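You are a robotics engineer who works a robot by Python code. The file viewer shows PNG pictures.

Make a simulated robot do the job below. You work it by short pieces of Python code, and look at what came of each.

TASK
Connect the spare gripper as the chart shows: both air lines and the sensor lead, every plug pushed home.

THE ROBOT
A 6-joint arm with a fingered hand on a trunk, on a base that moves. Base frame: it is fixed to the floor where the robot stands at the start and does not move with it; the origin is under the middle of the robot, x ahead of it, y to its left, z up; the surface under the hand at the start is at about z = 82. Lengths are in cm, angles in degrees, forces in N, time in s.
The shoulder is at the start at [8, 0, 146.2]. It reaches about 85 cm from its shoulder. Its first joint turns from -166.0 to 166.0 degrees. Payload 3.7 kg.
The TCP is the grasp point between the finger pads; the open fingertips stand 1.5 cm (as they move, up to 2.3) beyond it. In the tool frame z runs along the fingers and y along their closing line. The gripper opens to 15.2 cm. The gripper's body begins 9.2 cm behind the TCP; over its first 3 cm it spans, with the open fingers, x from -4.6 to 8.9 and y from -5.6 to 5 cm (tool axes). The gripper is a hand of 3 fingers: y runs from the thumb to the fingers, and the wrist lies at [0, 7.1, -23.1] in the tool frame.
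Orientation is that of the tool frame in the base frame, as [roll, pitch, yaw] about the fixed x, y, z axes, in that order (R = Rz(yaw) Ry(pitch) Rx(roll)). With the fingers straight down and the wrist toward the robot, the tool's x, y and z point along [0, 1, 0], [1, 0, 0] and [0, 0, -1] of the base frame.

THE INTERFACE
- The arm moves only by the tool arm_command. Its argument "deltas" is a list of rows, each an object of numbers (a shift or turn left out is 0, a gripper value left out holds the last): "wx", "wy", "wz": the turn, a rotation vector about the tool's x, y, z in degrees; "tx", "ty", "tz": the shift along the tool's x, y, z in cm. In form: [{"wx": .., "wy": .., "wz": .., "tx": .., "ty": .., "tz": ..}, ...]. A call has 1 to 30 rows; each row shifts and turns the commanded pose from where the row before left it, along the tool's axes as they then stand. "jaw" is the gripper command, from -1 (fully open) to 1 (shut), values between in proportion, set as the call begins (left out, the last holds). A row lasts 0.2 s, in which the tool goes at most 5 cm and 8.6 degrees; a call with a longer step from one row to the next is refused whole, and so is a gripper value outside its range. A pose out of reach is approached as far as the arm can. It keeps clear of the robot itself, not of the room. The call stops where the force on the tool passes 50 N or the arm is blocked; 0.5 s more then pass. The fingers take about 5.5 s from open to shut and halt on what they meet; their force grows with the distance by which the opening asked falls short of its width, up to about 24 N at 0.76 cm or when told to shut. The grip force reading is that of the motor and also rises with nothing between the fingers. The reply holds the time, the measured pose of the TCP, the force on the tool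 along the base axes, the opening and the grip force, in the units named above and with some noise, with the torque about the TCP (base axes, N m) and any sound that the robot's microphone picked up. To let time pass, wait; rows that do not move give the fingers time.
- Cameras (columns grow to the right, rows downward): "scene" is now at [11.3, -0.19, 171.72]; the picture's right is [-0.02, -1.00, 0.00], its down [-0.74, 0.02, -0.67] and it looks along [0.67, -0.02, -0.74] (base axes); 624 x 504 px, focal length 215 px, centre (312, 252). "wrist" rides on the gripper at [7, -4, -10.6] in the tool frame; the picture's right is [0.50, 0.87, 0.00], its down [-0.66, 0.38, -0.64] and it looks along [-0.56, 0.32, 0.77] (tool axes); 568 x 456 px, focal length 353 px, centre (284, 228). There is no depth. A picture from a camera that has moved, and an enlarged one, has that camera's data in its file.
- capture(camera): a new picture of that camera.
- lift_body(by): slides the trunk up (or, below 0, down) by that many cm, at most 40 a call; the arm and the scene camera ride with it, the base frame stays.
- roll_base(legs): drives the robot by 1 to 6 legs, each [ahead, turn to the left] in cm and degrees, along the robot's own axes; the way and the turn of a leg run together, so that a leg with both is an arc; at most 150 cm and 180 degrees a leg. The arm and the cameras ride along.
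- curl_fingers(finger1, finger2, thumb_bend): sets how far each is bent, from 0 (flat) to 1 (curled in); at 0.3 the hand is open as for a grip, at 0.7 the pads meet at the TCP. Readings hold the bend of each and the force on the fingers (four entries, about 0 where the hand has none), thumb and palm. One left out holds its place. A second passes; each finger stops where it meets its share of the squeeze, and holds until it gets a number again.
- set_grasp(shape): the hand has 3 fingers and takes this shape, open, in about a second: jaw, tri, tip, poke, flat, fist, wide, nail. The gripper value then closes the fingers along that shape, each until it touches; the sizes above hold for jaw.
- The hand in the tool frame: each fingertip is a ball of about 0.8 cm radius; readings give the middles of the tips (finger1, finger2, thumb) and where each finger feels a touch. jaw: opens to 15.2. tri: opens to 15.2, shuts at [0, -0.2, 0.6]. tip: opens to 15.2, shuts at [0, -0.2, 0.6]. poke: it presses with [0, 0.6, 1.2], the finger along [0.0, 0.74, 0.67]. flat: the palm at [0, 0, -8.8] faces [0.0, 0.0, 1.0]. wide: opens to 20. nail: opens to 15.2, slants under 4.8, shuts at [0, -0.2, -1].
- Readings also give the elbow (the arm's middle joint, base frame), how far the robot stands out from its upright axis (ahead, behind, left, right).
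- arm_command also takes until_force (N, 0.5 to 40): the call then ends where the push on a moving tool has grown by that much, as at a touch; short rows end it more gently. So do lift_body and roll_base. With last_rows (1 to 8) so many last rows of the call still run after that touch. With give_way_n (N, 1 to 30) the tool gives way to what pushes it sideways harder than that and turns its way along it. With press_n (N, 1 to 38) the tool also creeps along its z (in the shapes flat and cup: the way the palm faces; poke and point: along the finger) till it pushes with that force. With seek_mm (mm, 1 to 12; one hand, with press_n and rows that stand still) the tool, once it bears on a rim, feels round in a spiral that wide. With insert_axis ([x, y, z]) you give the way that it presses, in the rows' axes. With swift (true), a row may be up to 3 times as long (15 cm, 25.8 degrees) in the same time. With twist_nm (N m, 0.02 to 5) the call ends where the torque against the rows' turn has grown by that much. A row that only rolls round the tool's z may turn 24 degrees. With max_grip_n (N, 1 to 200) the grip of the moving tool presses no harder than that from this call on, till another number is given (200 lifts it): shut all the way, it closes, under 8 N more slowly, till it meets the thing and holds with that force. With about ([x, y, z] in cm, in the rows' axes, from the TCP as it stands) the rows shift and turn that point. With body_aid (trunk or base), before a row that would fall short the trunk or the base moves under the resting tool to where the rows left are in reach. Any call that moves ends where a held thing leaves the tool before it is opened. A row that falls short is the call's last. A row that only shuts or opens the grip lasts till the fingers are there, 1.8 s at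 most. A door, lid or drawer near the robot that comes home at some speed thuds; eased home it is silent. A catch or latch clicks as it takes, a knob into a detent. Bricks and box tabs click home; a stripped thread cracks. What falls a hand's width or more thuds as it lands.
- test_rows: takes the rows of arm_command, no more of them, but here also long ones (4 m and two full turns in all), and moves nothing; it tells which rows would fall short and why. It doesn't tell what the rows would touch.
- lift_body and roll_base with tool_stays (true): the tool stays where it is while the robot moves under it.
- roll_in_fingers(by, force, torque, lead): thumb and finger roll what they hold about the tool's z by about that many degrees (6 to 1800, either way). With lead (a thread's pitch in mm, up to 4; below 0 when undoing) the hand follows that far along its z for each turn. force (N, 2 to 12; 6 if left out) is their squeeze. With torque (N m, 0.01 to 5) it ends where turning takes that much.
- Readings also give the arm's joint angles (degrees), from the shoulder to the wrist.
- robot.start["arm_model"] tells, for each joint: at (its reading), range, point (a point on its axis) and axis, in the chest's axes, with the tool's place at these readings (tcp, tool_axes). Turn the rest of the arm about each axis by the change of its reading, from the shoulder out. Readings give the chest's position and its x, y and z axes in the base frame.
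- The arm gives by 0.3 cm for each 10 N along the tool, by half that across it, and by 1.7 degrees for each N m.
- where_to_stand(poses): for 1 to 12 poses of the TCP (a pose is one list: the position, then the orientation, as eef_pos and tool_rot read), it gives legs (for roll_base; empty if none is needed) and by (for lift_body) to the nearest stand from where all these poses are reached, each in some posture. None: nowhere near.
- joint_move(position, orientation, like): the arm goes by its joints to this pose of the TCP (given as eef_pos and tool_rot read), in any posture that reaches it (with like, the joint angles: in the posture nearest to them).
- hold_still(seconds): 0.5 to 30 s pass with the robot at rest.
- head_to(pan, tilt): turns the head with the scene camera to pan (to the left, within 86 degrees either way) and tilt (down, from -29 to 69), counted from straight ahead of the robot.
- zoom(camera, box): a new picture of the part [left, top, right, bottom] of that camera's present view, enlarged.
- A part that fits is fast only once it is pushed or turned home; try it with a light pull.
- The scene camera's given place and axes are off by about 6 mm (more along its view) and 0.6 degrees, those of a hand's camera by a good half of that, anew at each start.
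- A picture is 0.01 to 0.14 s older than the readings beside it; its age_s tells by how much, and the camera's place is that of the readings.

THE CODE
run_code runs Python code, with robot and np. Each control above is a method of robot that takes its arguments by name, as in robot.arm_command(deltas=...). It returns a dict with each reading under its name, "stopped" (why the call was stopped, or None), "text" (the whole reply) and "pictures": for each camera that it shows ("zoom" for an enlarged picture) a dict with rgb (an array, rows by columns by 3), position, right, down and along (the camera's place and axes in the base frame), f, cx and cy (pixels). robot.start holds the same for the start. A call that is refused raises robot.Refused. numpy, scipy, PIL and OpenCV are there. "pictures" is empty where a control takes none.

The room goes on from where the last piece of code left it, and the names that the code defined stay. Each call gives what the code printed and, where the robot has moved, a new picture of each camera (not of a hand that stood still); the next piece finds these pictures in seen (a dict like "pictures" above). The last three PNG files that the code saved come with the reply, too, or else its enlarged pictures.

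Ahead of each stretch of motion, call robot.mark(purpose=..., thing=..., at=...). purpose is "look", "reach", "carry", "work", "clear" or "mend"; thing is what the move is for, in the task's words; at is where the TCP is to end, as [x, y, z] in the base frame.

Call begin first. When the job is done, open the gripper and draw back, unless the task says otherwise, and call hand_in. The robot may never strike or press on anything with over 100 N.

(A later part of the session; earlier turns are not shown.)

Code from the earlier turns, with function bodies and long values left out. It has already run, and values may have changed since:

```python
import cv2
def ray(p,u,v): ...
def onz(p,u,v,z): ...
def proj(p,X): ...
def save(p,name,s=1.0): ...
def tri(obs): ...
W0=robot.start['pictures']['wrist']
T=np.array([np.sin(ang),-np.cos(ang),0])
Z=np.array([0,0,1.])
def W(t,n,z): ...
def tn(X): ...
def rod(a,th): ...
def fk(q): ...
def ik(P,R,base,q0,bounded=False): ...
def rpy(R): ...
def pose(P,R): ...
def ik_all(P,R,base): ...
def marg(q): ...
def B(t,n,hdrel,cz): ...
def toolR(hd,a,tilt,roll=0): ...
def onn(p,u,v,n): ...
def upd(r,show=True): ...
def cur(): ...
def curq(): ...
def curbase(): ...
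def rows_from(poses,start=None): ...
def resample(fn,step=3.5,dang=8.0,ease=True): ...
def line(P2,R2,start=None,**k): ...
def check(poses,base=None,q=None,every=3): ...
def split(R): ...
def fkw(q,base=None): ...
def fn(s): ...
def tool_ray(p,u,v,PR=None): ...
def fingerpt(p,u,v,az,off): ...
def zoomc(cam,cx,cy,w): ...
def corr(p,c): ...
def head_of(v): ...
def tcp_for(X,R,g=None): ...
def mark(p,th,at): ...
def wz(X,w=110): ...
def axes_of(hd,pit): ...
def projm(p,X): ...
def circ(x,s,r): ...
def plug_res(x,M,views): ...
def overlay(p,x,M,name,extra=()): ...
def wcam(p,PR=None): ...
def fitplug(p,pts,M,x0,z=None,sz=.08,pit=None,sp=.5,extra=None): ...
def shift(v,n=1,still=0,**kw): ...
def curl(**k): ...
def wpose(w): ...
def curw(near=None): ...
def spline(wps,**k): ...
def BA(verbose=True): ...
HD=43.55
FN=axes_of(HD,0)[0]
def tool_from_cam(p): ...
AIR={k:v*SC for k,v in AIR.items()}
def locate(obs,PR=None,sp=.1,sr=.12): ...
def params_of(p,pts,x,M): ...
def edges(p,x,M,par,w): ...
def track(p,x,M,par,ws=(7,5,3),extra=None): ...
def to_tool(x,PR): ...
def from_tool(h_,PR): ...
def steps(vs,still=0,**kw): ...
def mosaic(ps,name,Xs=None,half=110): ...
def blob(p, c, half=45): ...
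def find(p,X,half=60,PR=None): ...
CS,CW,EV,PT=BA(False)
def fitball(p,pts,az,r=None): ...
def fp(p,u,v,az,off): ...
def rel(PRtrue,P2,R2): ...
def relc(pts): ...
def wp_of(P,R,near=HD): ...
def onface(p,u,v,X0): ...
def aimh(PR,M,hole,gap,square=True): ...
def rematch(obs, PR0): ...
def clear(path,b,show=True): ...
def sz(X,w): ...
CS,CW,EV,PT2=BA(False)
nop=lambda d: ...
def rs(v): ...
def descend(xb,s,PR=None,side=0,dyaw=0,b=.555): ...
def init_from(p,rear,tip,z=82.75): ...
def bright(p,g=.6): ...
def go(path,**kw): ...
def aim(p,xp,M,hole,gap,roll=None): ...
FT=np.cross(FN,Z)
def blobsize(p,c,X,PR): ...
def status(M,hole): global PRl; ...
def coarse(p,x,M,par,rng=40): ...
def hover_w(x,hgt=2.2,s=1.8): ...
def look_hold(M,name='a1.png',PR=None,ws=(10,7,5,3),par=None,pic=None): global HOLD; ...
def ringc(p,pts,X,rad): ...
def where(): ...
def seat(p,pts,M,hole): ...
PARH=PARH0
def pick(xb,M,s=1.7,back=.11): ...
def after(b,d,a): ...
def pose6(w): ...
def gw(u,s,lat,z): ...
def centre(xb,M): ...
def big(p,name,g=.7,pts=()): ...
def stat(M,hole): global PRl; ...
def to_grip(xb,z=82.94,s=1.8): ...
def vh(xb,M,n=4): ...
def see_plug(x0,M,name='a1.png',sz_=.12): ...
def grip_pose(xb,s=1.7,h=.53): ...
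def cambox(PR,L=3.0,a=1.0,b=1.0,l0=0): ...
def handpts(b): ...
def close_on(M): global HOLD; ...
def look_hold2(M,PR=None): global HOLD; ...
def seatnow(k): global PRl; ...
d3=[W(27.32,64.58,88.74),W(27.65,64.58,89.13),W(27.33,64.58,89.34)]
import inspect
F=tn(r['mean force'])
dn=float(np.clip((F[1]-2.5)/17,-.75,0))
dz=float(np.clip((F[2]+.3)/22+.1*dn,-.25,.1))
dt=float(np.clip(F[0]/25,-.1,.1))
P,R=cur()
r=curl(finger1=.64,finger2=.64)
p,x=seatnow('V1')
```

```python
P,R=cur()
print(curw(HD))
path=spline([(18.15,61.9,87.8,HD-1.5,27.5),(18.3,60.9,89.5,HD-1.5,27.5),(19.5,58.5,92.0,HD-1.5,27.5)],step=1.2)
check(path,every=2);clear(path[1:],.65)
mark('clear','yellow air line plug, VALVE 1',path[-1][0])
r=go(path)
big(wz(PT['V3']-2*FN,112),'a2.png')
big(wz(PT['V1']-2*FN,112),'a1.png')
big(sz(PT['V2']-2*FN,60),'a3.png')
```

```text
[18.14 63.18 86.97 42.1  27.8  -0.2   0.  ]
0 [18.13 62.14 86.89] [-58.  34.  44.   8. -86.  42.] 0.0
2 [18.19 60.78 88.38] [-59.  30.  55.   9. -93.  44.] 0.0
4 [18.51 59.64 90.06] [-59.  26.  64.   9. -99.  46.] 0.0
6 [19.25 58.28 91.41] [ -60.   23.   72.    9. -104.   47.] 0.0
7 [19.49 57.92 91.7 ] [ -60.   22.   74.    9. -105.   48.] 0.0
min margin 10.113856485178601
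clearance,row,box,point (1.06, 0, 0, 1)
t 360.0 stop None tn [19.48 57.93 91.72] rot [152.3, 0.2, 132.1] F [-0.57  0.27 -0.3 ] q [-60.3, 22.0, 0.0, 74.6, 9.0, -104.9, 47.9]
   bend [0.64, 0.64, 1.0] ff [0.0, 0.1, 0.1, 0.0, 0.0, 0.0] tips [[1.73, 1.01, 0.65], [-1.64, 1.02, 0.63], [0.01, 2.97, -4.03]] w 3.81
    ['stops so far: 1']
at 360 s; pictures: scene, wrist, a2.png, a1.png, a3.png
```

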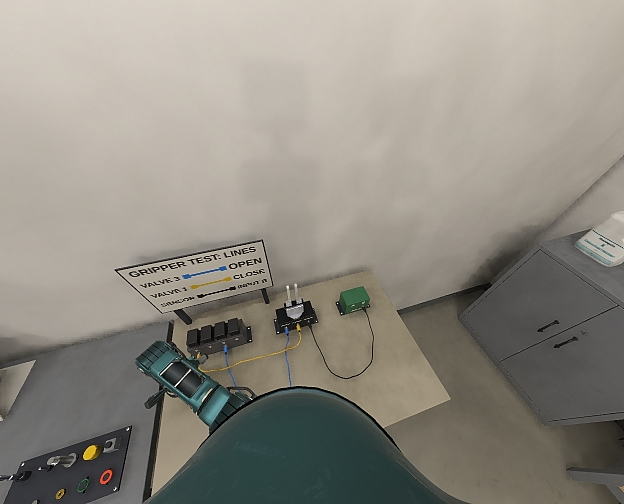

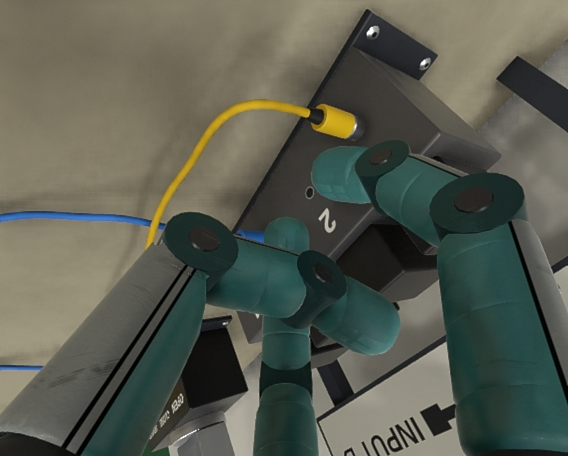

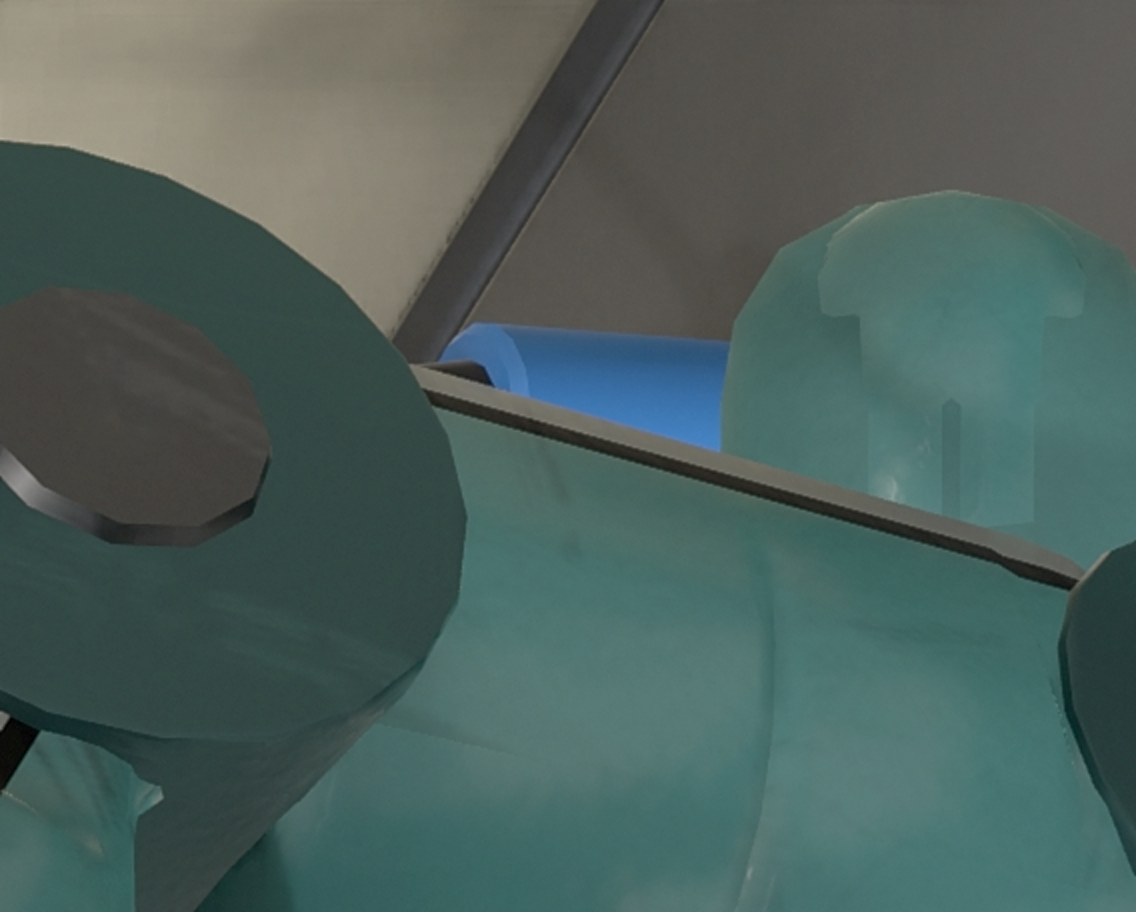

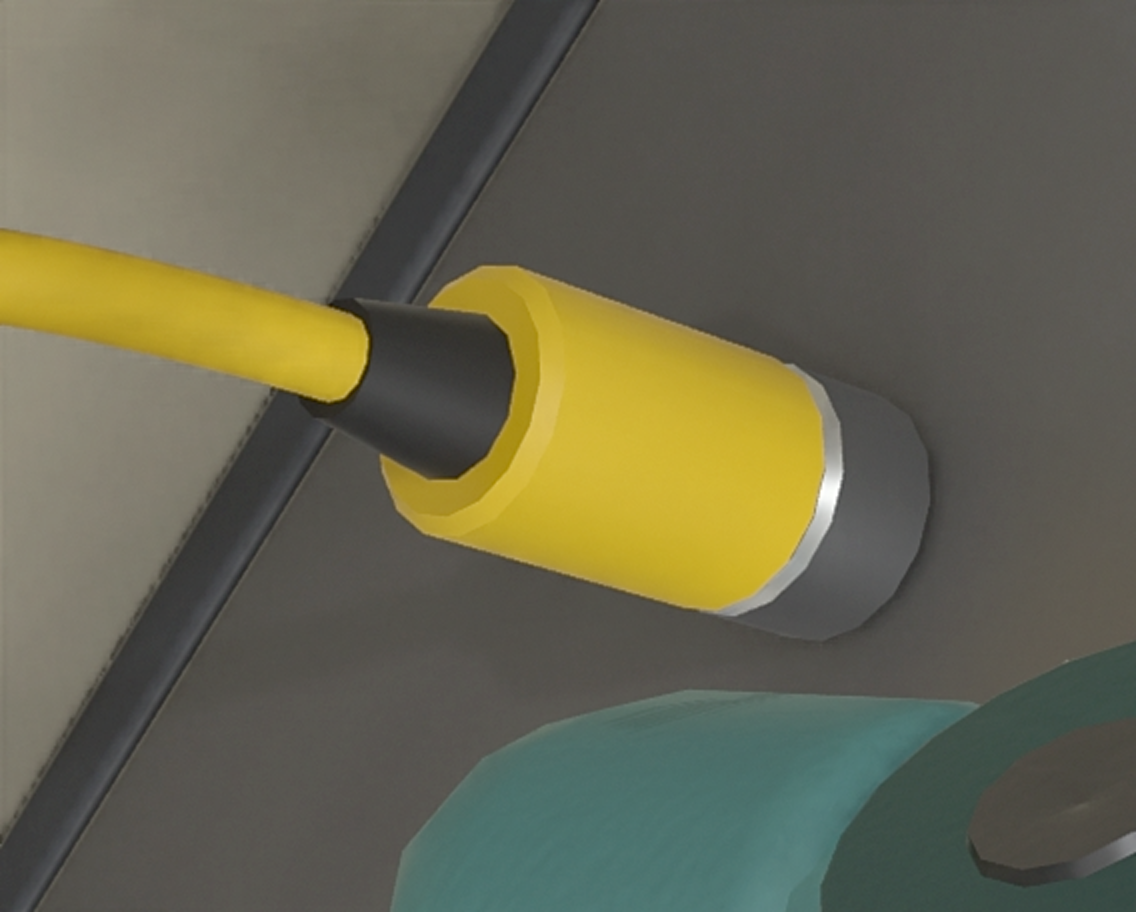

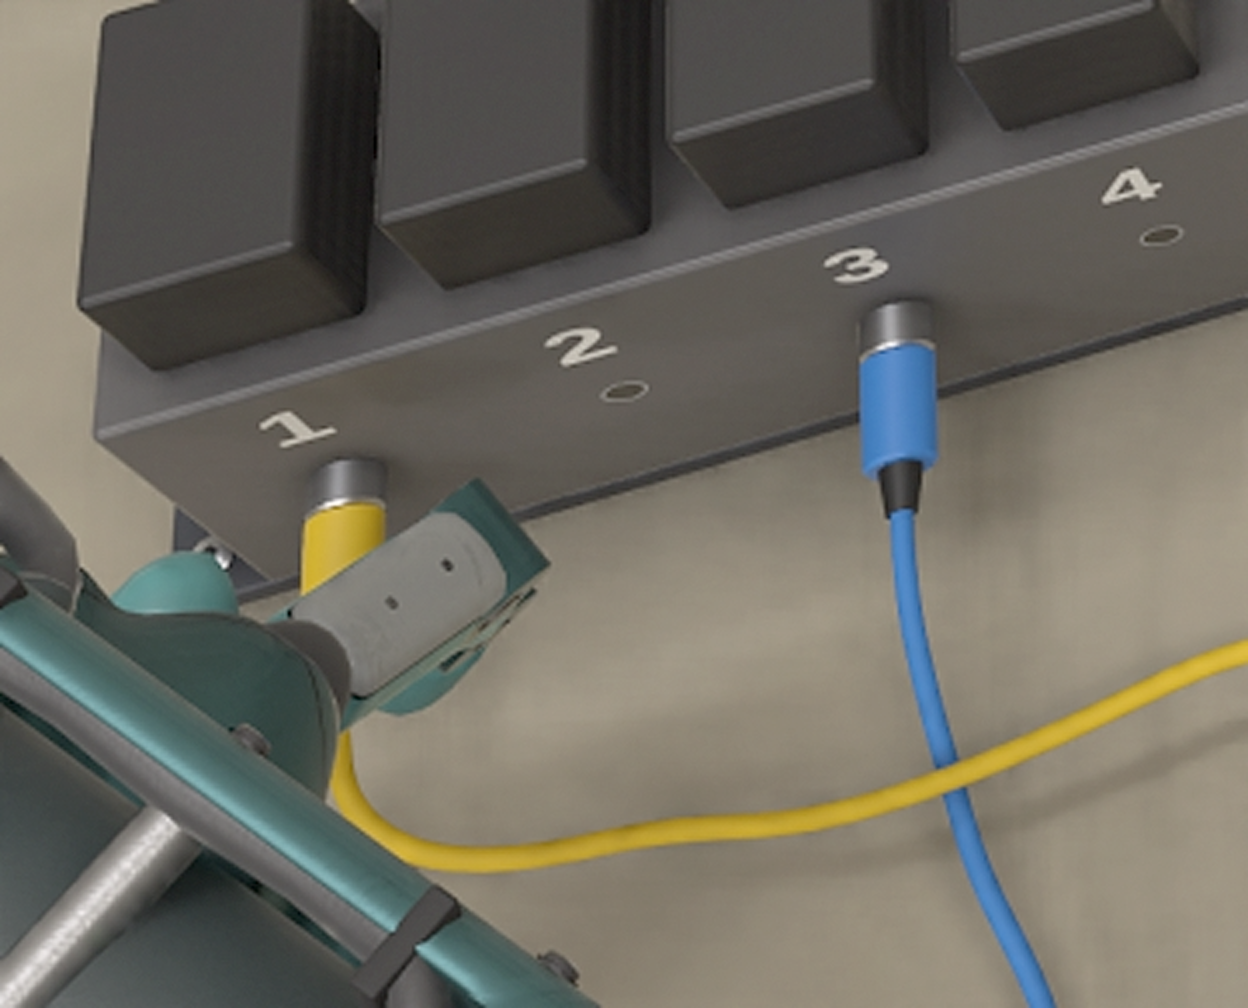

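```python
p,x=seatnow('V1');print(tn(x[:3]),x[3]-HD,x[4])
q=sz(PT['V3']-1*FN,40);qc=corr(q,CS)
for k in ['V2','V4']:
    u=proj(qc,PT[k])*2;print(k,u)
big(q,'a1.png')
big(sz(PT['CLOSE']-2*FN,45),'a2.png')
big(sz(PT['B']-2*FN,40),'a3.png')
```

```text
matched 2 of 7
locate [0.01 0.01 0.07] [ 0.01 -0.01  0.02] cost 0.1
tool [19.5  57.94 91.79]
plug rear [18.21 61.01 86.53] hd,pitch [43.96  2.1 ] n 38 cost 7.3 tip [18.17 65.48 86.7 ]
[18.21 61.01 86.53] 0.4096478227099567 2.0998582006578435
V2 [214.12 541.38]
V4 [1021.31  307.02]
at 360 s; pictures: a1.png, a2.png, a3.png
```

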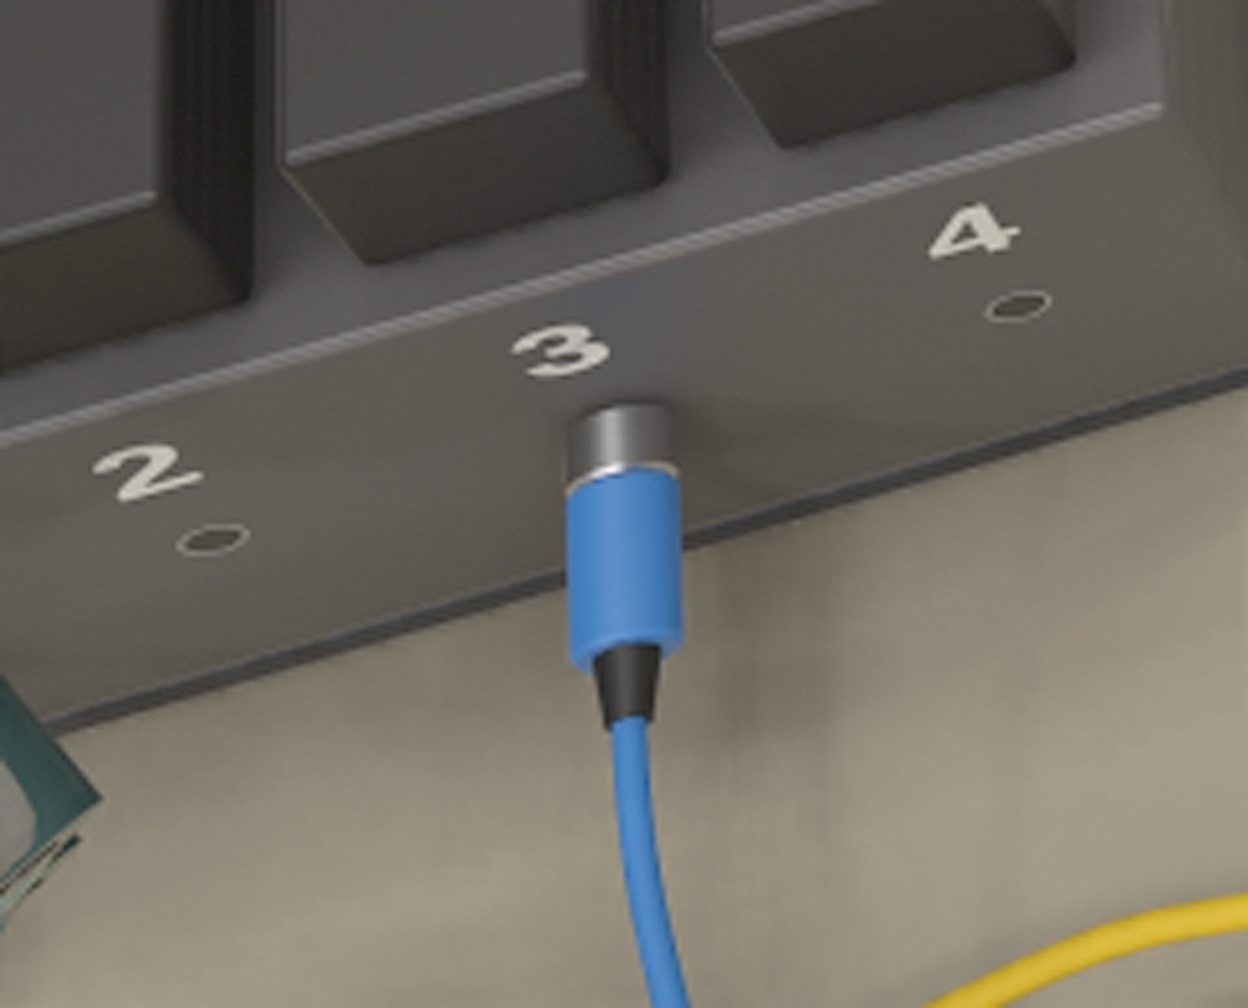

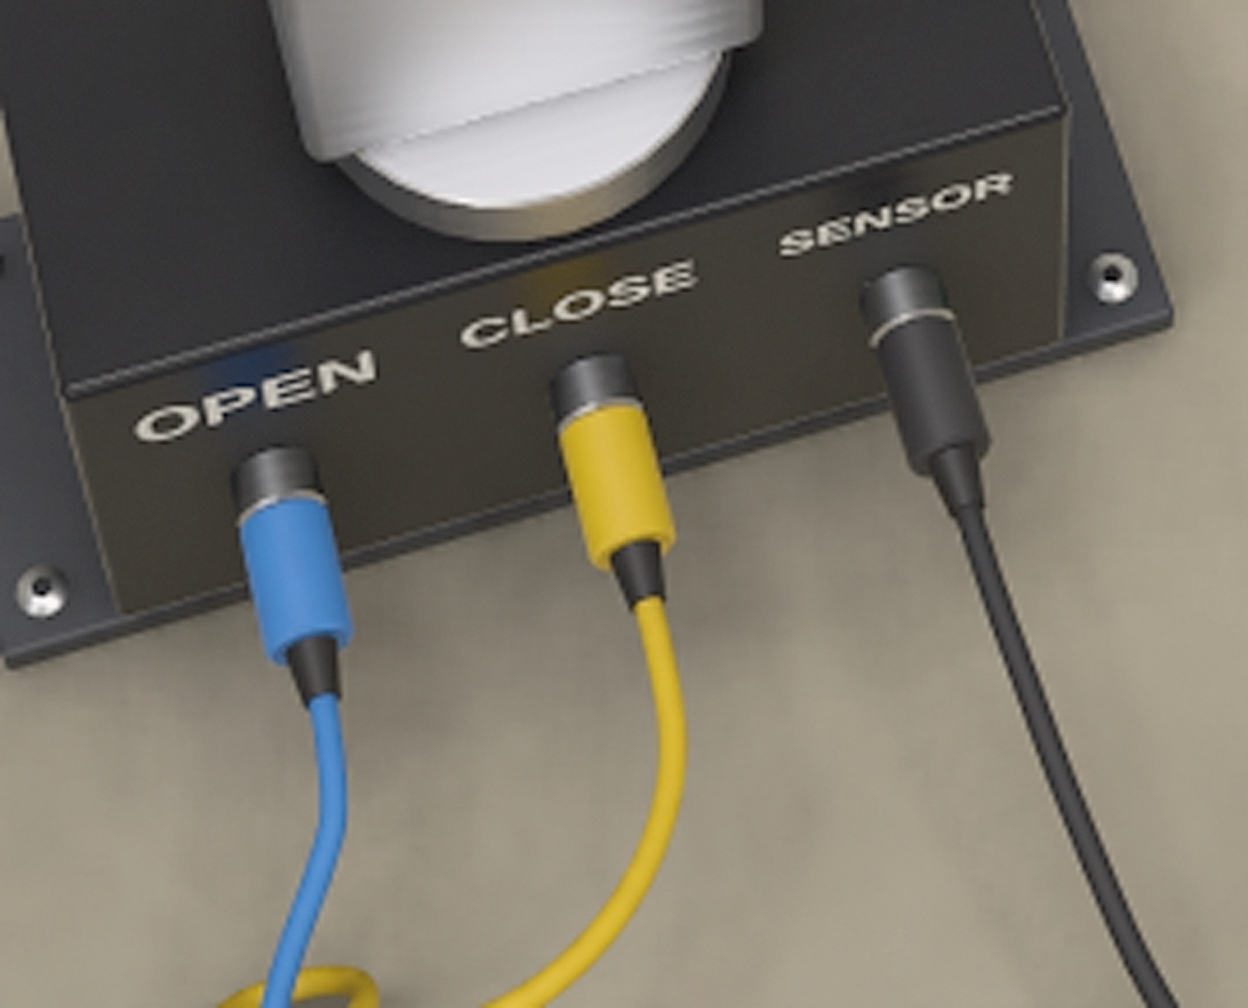

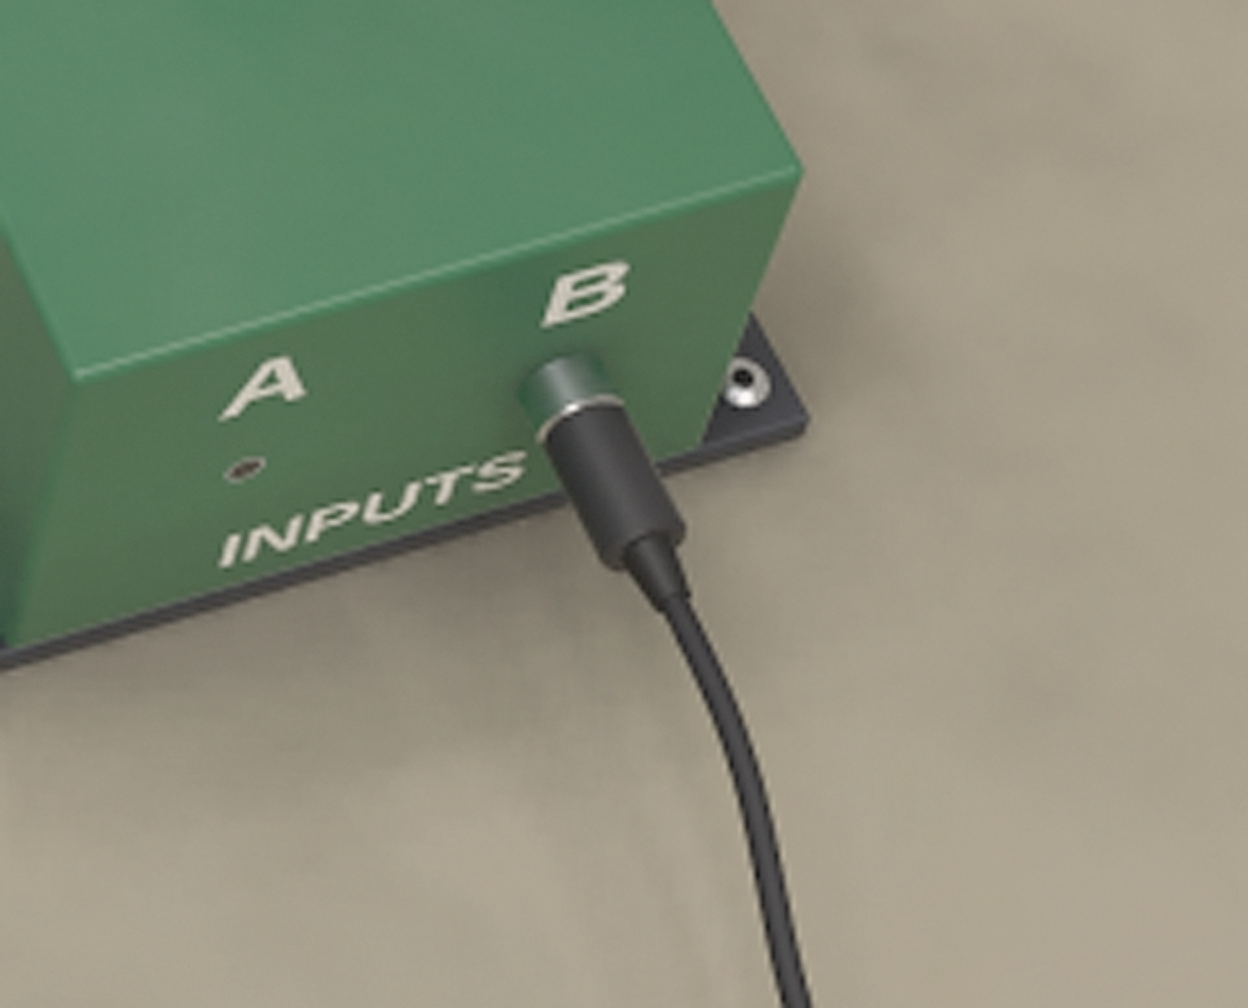

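```python
def savg(X,w,n=6):
    ps=[sz(X,w)];u=proj(corr(robot.capture(camera='scene')['pictures']['scene'],CS),X)
    ps=[zoomc('scene',u[0],u[1],w) for _ in range(n)]
    q=dict(ps[0]);q['rgb']=np.mean([a['rgb'] for a in ps],0).round().astype(np.uint8);return corr(q,CS)
q=savg(PT['V3']-1*FN,40)
ds=[]
for k in ['V2','V4']:
    u=proj(q,PT[k])*2;c=blob(q,u,30);print(k,u,c);ds.append((c-u)/2)
d=np.mean(ds,0);q['cx']+=d[0]-.25;q['cy']+=d[1]-.25
x0=np.r_[PT['V3']-3.53*FN,HD,0]
overlay(bright(q,.7),x0,AIR,'a1.png')
print('px per cm n,z,t',[(proj(q,PT['V3']+v)-proj(q,PT['V3']))*2 for v in (FN,Z,FT)])
q2=savg(PT['OPEN']-1*FN+2.4*T,40);q2['cx']+=d[0]-.25;q2['cy']+=d[1]-.25
im=cv2.resize(bright(q2,.7)['rgb'],None,fx=2,fy=2,interpolation=cv2.INTER_CUBIC)
for h in ['OPEN','CLOSE']:
    xx=np.r_[PT[h]-3.53*FN,HD,0]
    for k in AIR: cv2.polylines(im,[np.round(projm(q2,circ(xx,*AIR[k]))*2*16).astype(np.int32)],True,(255,0,0),1,cv2.LINE_AA,4)
save(im,'a2.png')
```

```text
V2 [214.12 541.38] [213.13 540.33]
V4 [1021.31  307.02] [1018.84  306.57]
px per cm n,z,t [array([ -2.68, -79.33]), array([-24.03, -29.28]), array([ 83.95, -24.38])]
at 360 s; pictures: a1.png, a2.png
```

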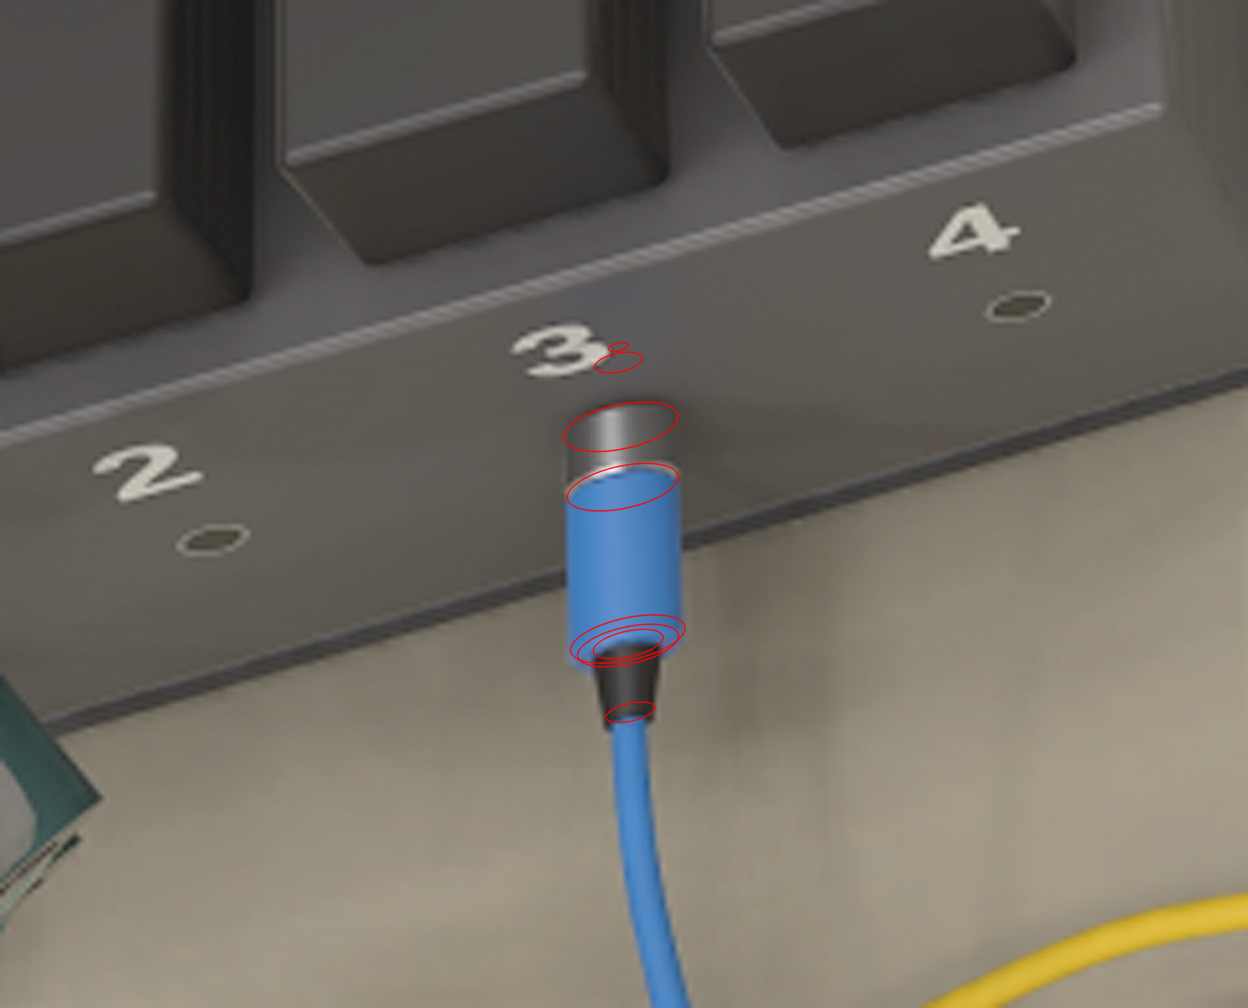

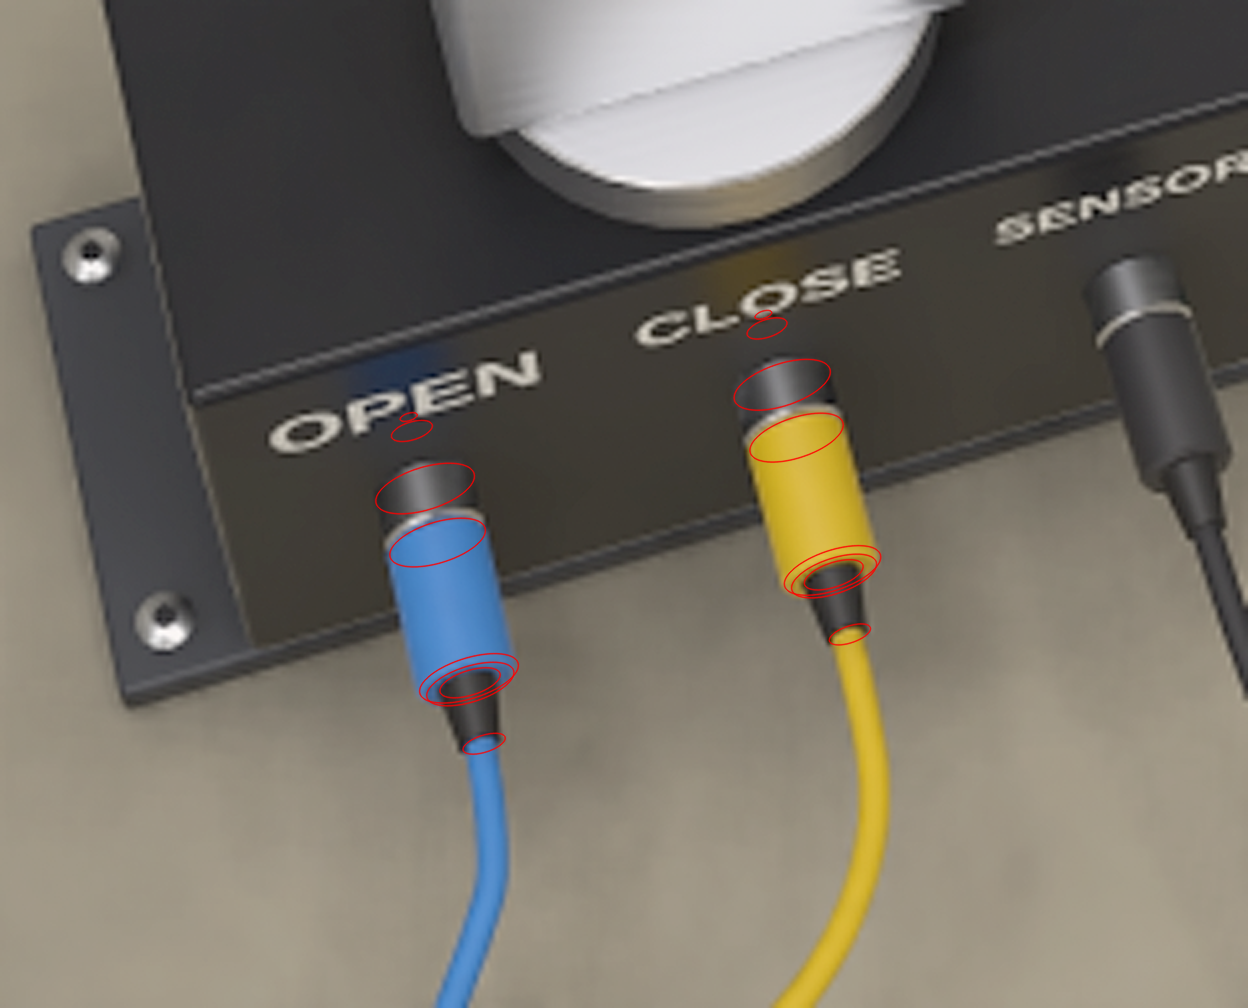

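```python
path=spline([(28.6,58.6,91.6,HD,26.5)],step=2.0)
check(path,every=2);clear(path,.65)
for k in ['V2','V3','V4']: print(k,proj(wcam(W0,path[-1]),PT[k]))
mark('reach','blue air line plug, VALVE 3',path[-1][0])
r=go(path)
obs=[]
for k in ['V2','V4']:
    q=wz(PT[k],130);c=find(q,PT[k],70);print(k,c)
    if c is not None: obs.append((q,c,PT[k]));big(q,'b%s.png'%k,pts=[c])
PRl=locate(obs,sp=.2);k='V3';p=wcam(wz(PT[k]-2*FN,112),PRl)
x=track(p,coarse(p,np.r_[PT[k]-3.6*FN-.12*Z,HD,2],AIR,PARH,30),AIR,PARH,(8,6,4,3),lambda v:list(tn(v[:3]+3.6*axes_of(*v[3:])[0]-PT[k])[[0,2]]/.03));overlay(bright(p,.7),x,AIR,'a1.png')
```

```text
0 [20.4  57.93 91.68] [ -59.   21.   76.    9. -106.   47.] 0.0
2 [24.04 57.97 91.51] [ -55.   17.   82.    9. -109.   42.] 0.0
4 [27.69 58.01 91.35] [ -50.   13.   87.    8. -111.   37.] 0.0
5 [28.6  58.02 91.31] [ -49.   12.   88.    8. -112.   36.] 0.0
min margin 3.196964660620864
clearance,row,box,point (4.47, 5, 0, 4)
V2 [418.16  65.1 ]
V3 [354.95 146.43]
V4 [307.32 207.71]
t 361.5 stop None tn [28.65 57.91 91.23] rot [153.2, -0.5, 133.8] F [ 0.65 -0.34 -0.2 ] q [-49.2, 11.8, 0.0, 89.1, 8.3, -111.5, 35.7]
   bend [0.64, 0.64, 1.0] ff [0.1, 0.0, 0.0, 0.1, 0.1, 0.0] tips [[1.73, 1.01, 0.65], [-1.64, 1.02, 0.63], [0.01, 2.97, -4.03]] w 3.81
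    ['stops so far: 1']
V2 [570.44 459.75]
V4 [571.04 460.06]
locate [-0.09 -0.02  0.09] [-0.01 -0.01  0.01] cost 0.2
plug rear [27.74 60.98 86.41] hd,pitch [42.98  3.42] n 34 cost 4.1 tip [27.78 65.45 86.68]
at 362 s; pictures: scene, wrist, bV2.png, bV4.png, a1.png
```

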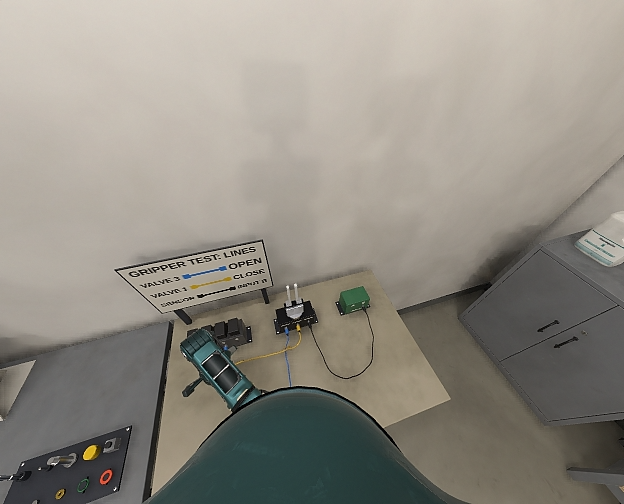

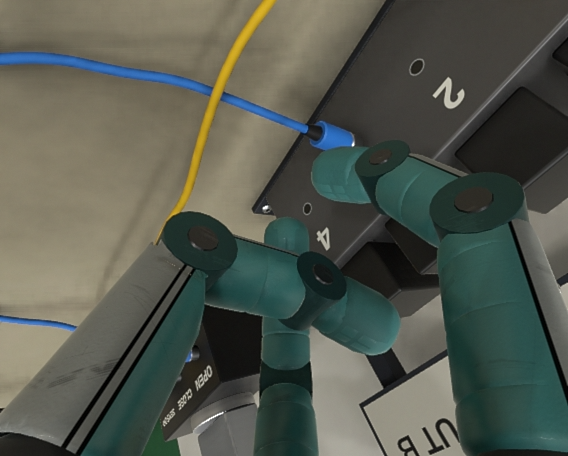

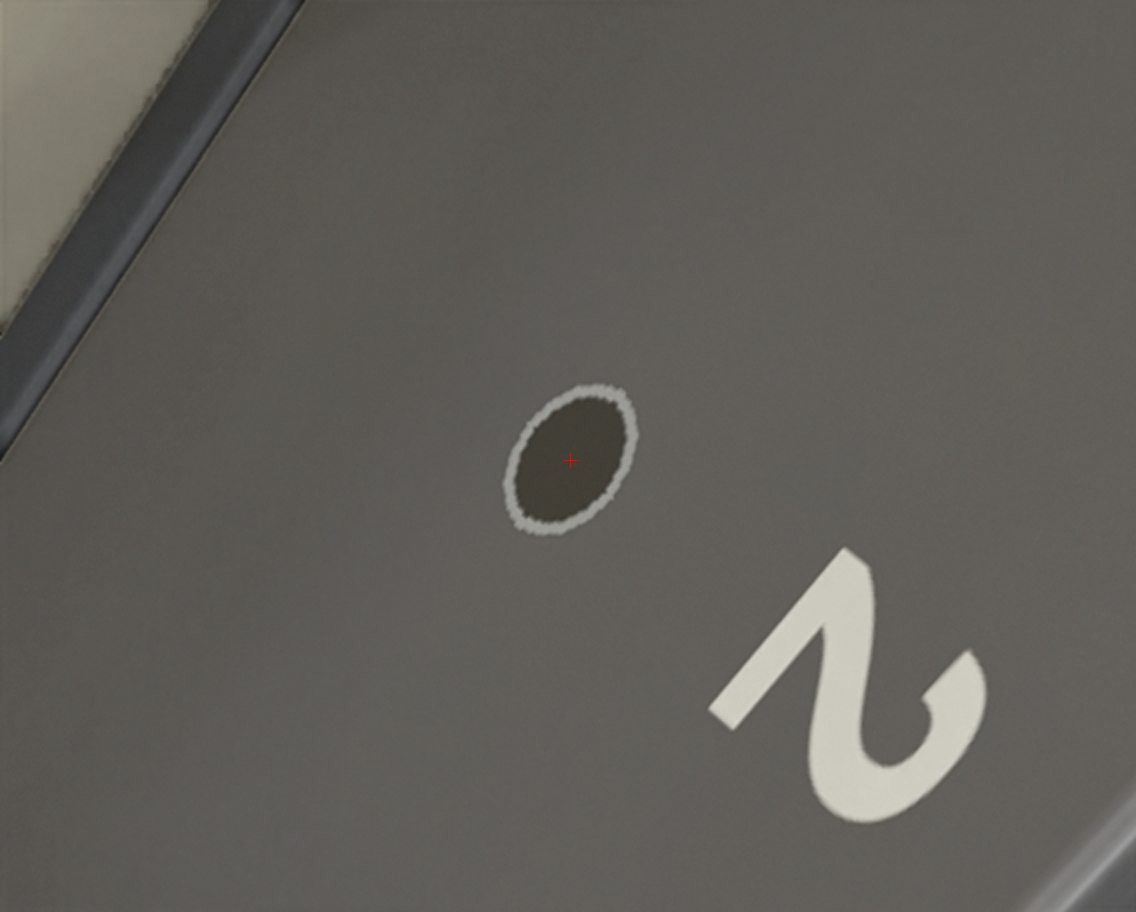

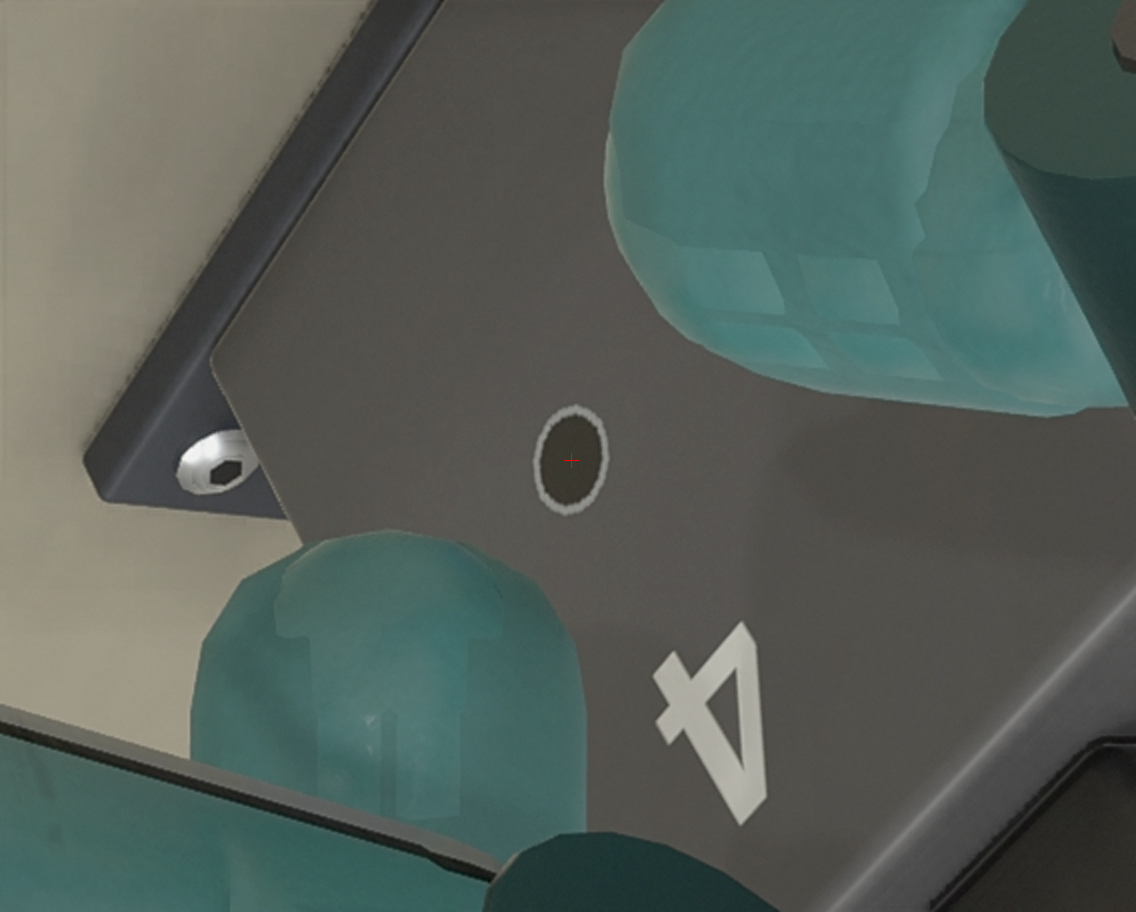

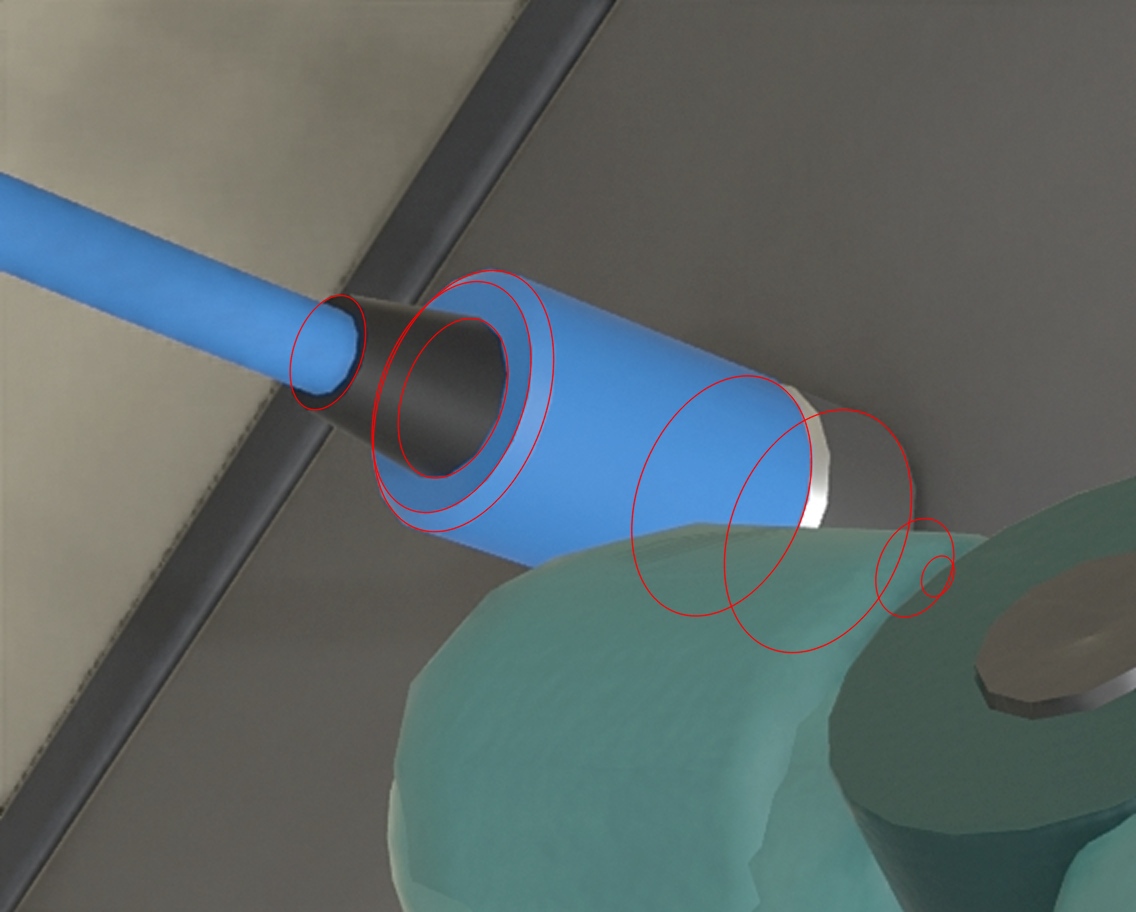

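```python
Rg=toolR(HD-.3,90,29.5);Pg=W(27.78,62.15,86.72)
Pc,Rc=rel(PRl,Pg,Rg);w=wp_of(Pc,Rc) if len(inspect.signature(wp_of).parameters)==2 else wp_of(Pc,Rc,HD);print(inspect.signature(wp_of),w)
w=np.array(w,float);w1=w.copy();w1[1]-=1.0;w1[2]+=2.2
path=spline([list(w1),list(w)],step=1.1)
check(path,every=2);clear(path,.64);clear(path[-1:],.7);print(tn(path[-1][0]))
mark('reach','blue air line plug, VALVE 3',path[-1][0])
r=go(path)
q=wz(PT['V2'],130);c=find(q,PT['V2'],70);print(c)
PRl=locate([(q,c,PT['V2'])],sp=.2);print(tn(PRl[0]))
q3=wz(np.mean(d3,0),110);big(q3,'a2.png',pts=[proj(wcam(q3,PRl),X)*2 for X in d3])
k='V3';p=wcam(wz(PT[k]-2*FN,112),PRl)
x=track(p,coarse(p,np.r_[PT[k]-3.6*FN-.18*Z,HD,3],AIR,PARH,30),AIR,PARH,(8,6,4,3),lambda v:list(tn(v[:3]+3.6*axes_of(*v[3:])[0]-PT[k])[[0,2]]/.03));overlay(bright(p,.7),x,AIR,'a1.png')
print(to_tool(x,PRl))
```

```text
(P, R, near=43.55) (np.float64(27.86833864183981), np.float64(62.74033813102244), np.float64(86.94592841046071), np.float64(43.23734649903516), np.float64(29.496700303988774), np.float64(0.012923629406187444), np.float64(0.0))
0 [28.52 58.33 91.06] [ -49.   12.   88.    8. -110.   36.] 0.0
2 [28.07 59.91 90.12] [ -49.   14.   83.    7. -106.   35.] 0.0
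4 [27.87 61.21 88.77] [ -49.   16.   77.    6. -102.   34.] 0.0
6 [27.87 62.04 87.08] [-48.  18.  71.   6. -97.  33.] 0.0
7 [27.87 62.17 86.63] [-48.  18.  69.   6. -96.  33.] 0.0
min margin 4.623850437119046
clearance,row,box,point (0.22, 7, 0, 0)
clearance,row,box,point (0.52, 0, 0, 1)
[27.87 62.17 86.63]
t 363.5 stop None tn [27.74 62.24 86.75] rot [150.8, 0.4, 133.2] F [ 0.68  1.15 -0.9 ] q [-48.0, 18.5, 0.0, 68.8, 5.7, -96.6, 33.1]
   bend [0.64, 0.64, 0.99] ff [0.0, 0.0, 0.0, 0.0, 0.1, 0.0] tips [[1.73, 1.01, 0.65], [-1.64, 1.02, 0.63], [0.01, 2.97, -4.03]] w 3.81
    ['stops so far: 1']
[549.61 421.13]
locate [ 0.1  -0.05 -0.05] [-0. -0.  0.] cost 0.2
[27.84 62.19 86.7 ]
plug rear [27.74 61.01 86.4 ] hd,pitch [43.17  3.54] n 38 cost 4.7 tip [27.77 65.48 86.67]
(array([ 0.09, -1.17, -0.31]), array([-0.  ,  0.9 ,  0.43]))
at 364 s; pictures: scene, wrist, a2.png, a1.png
```

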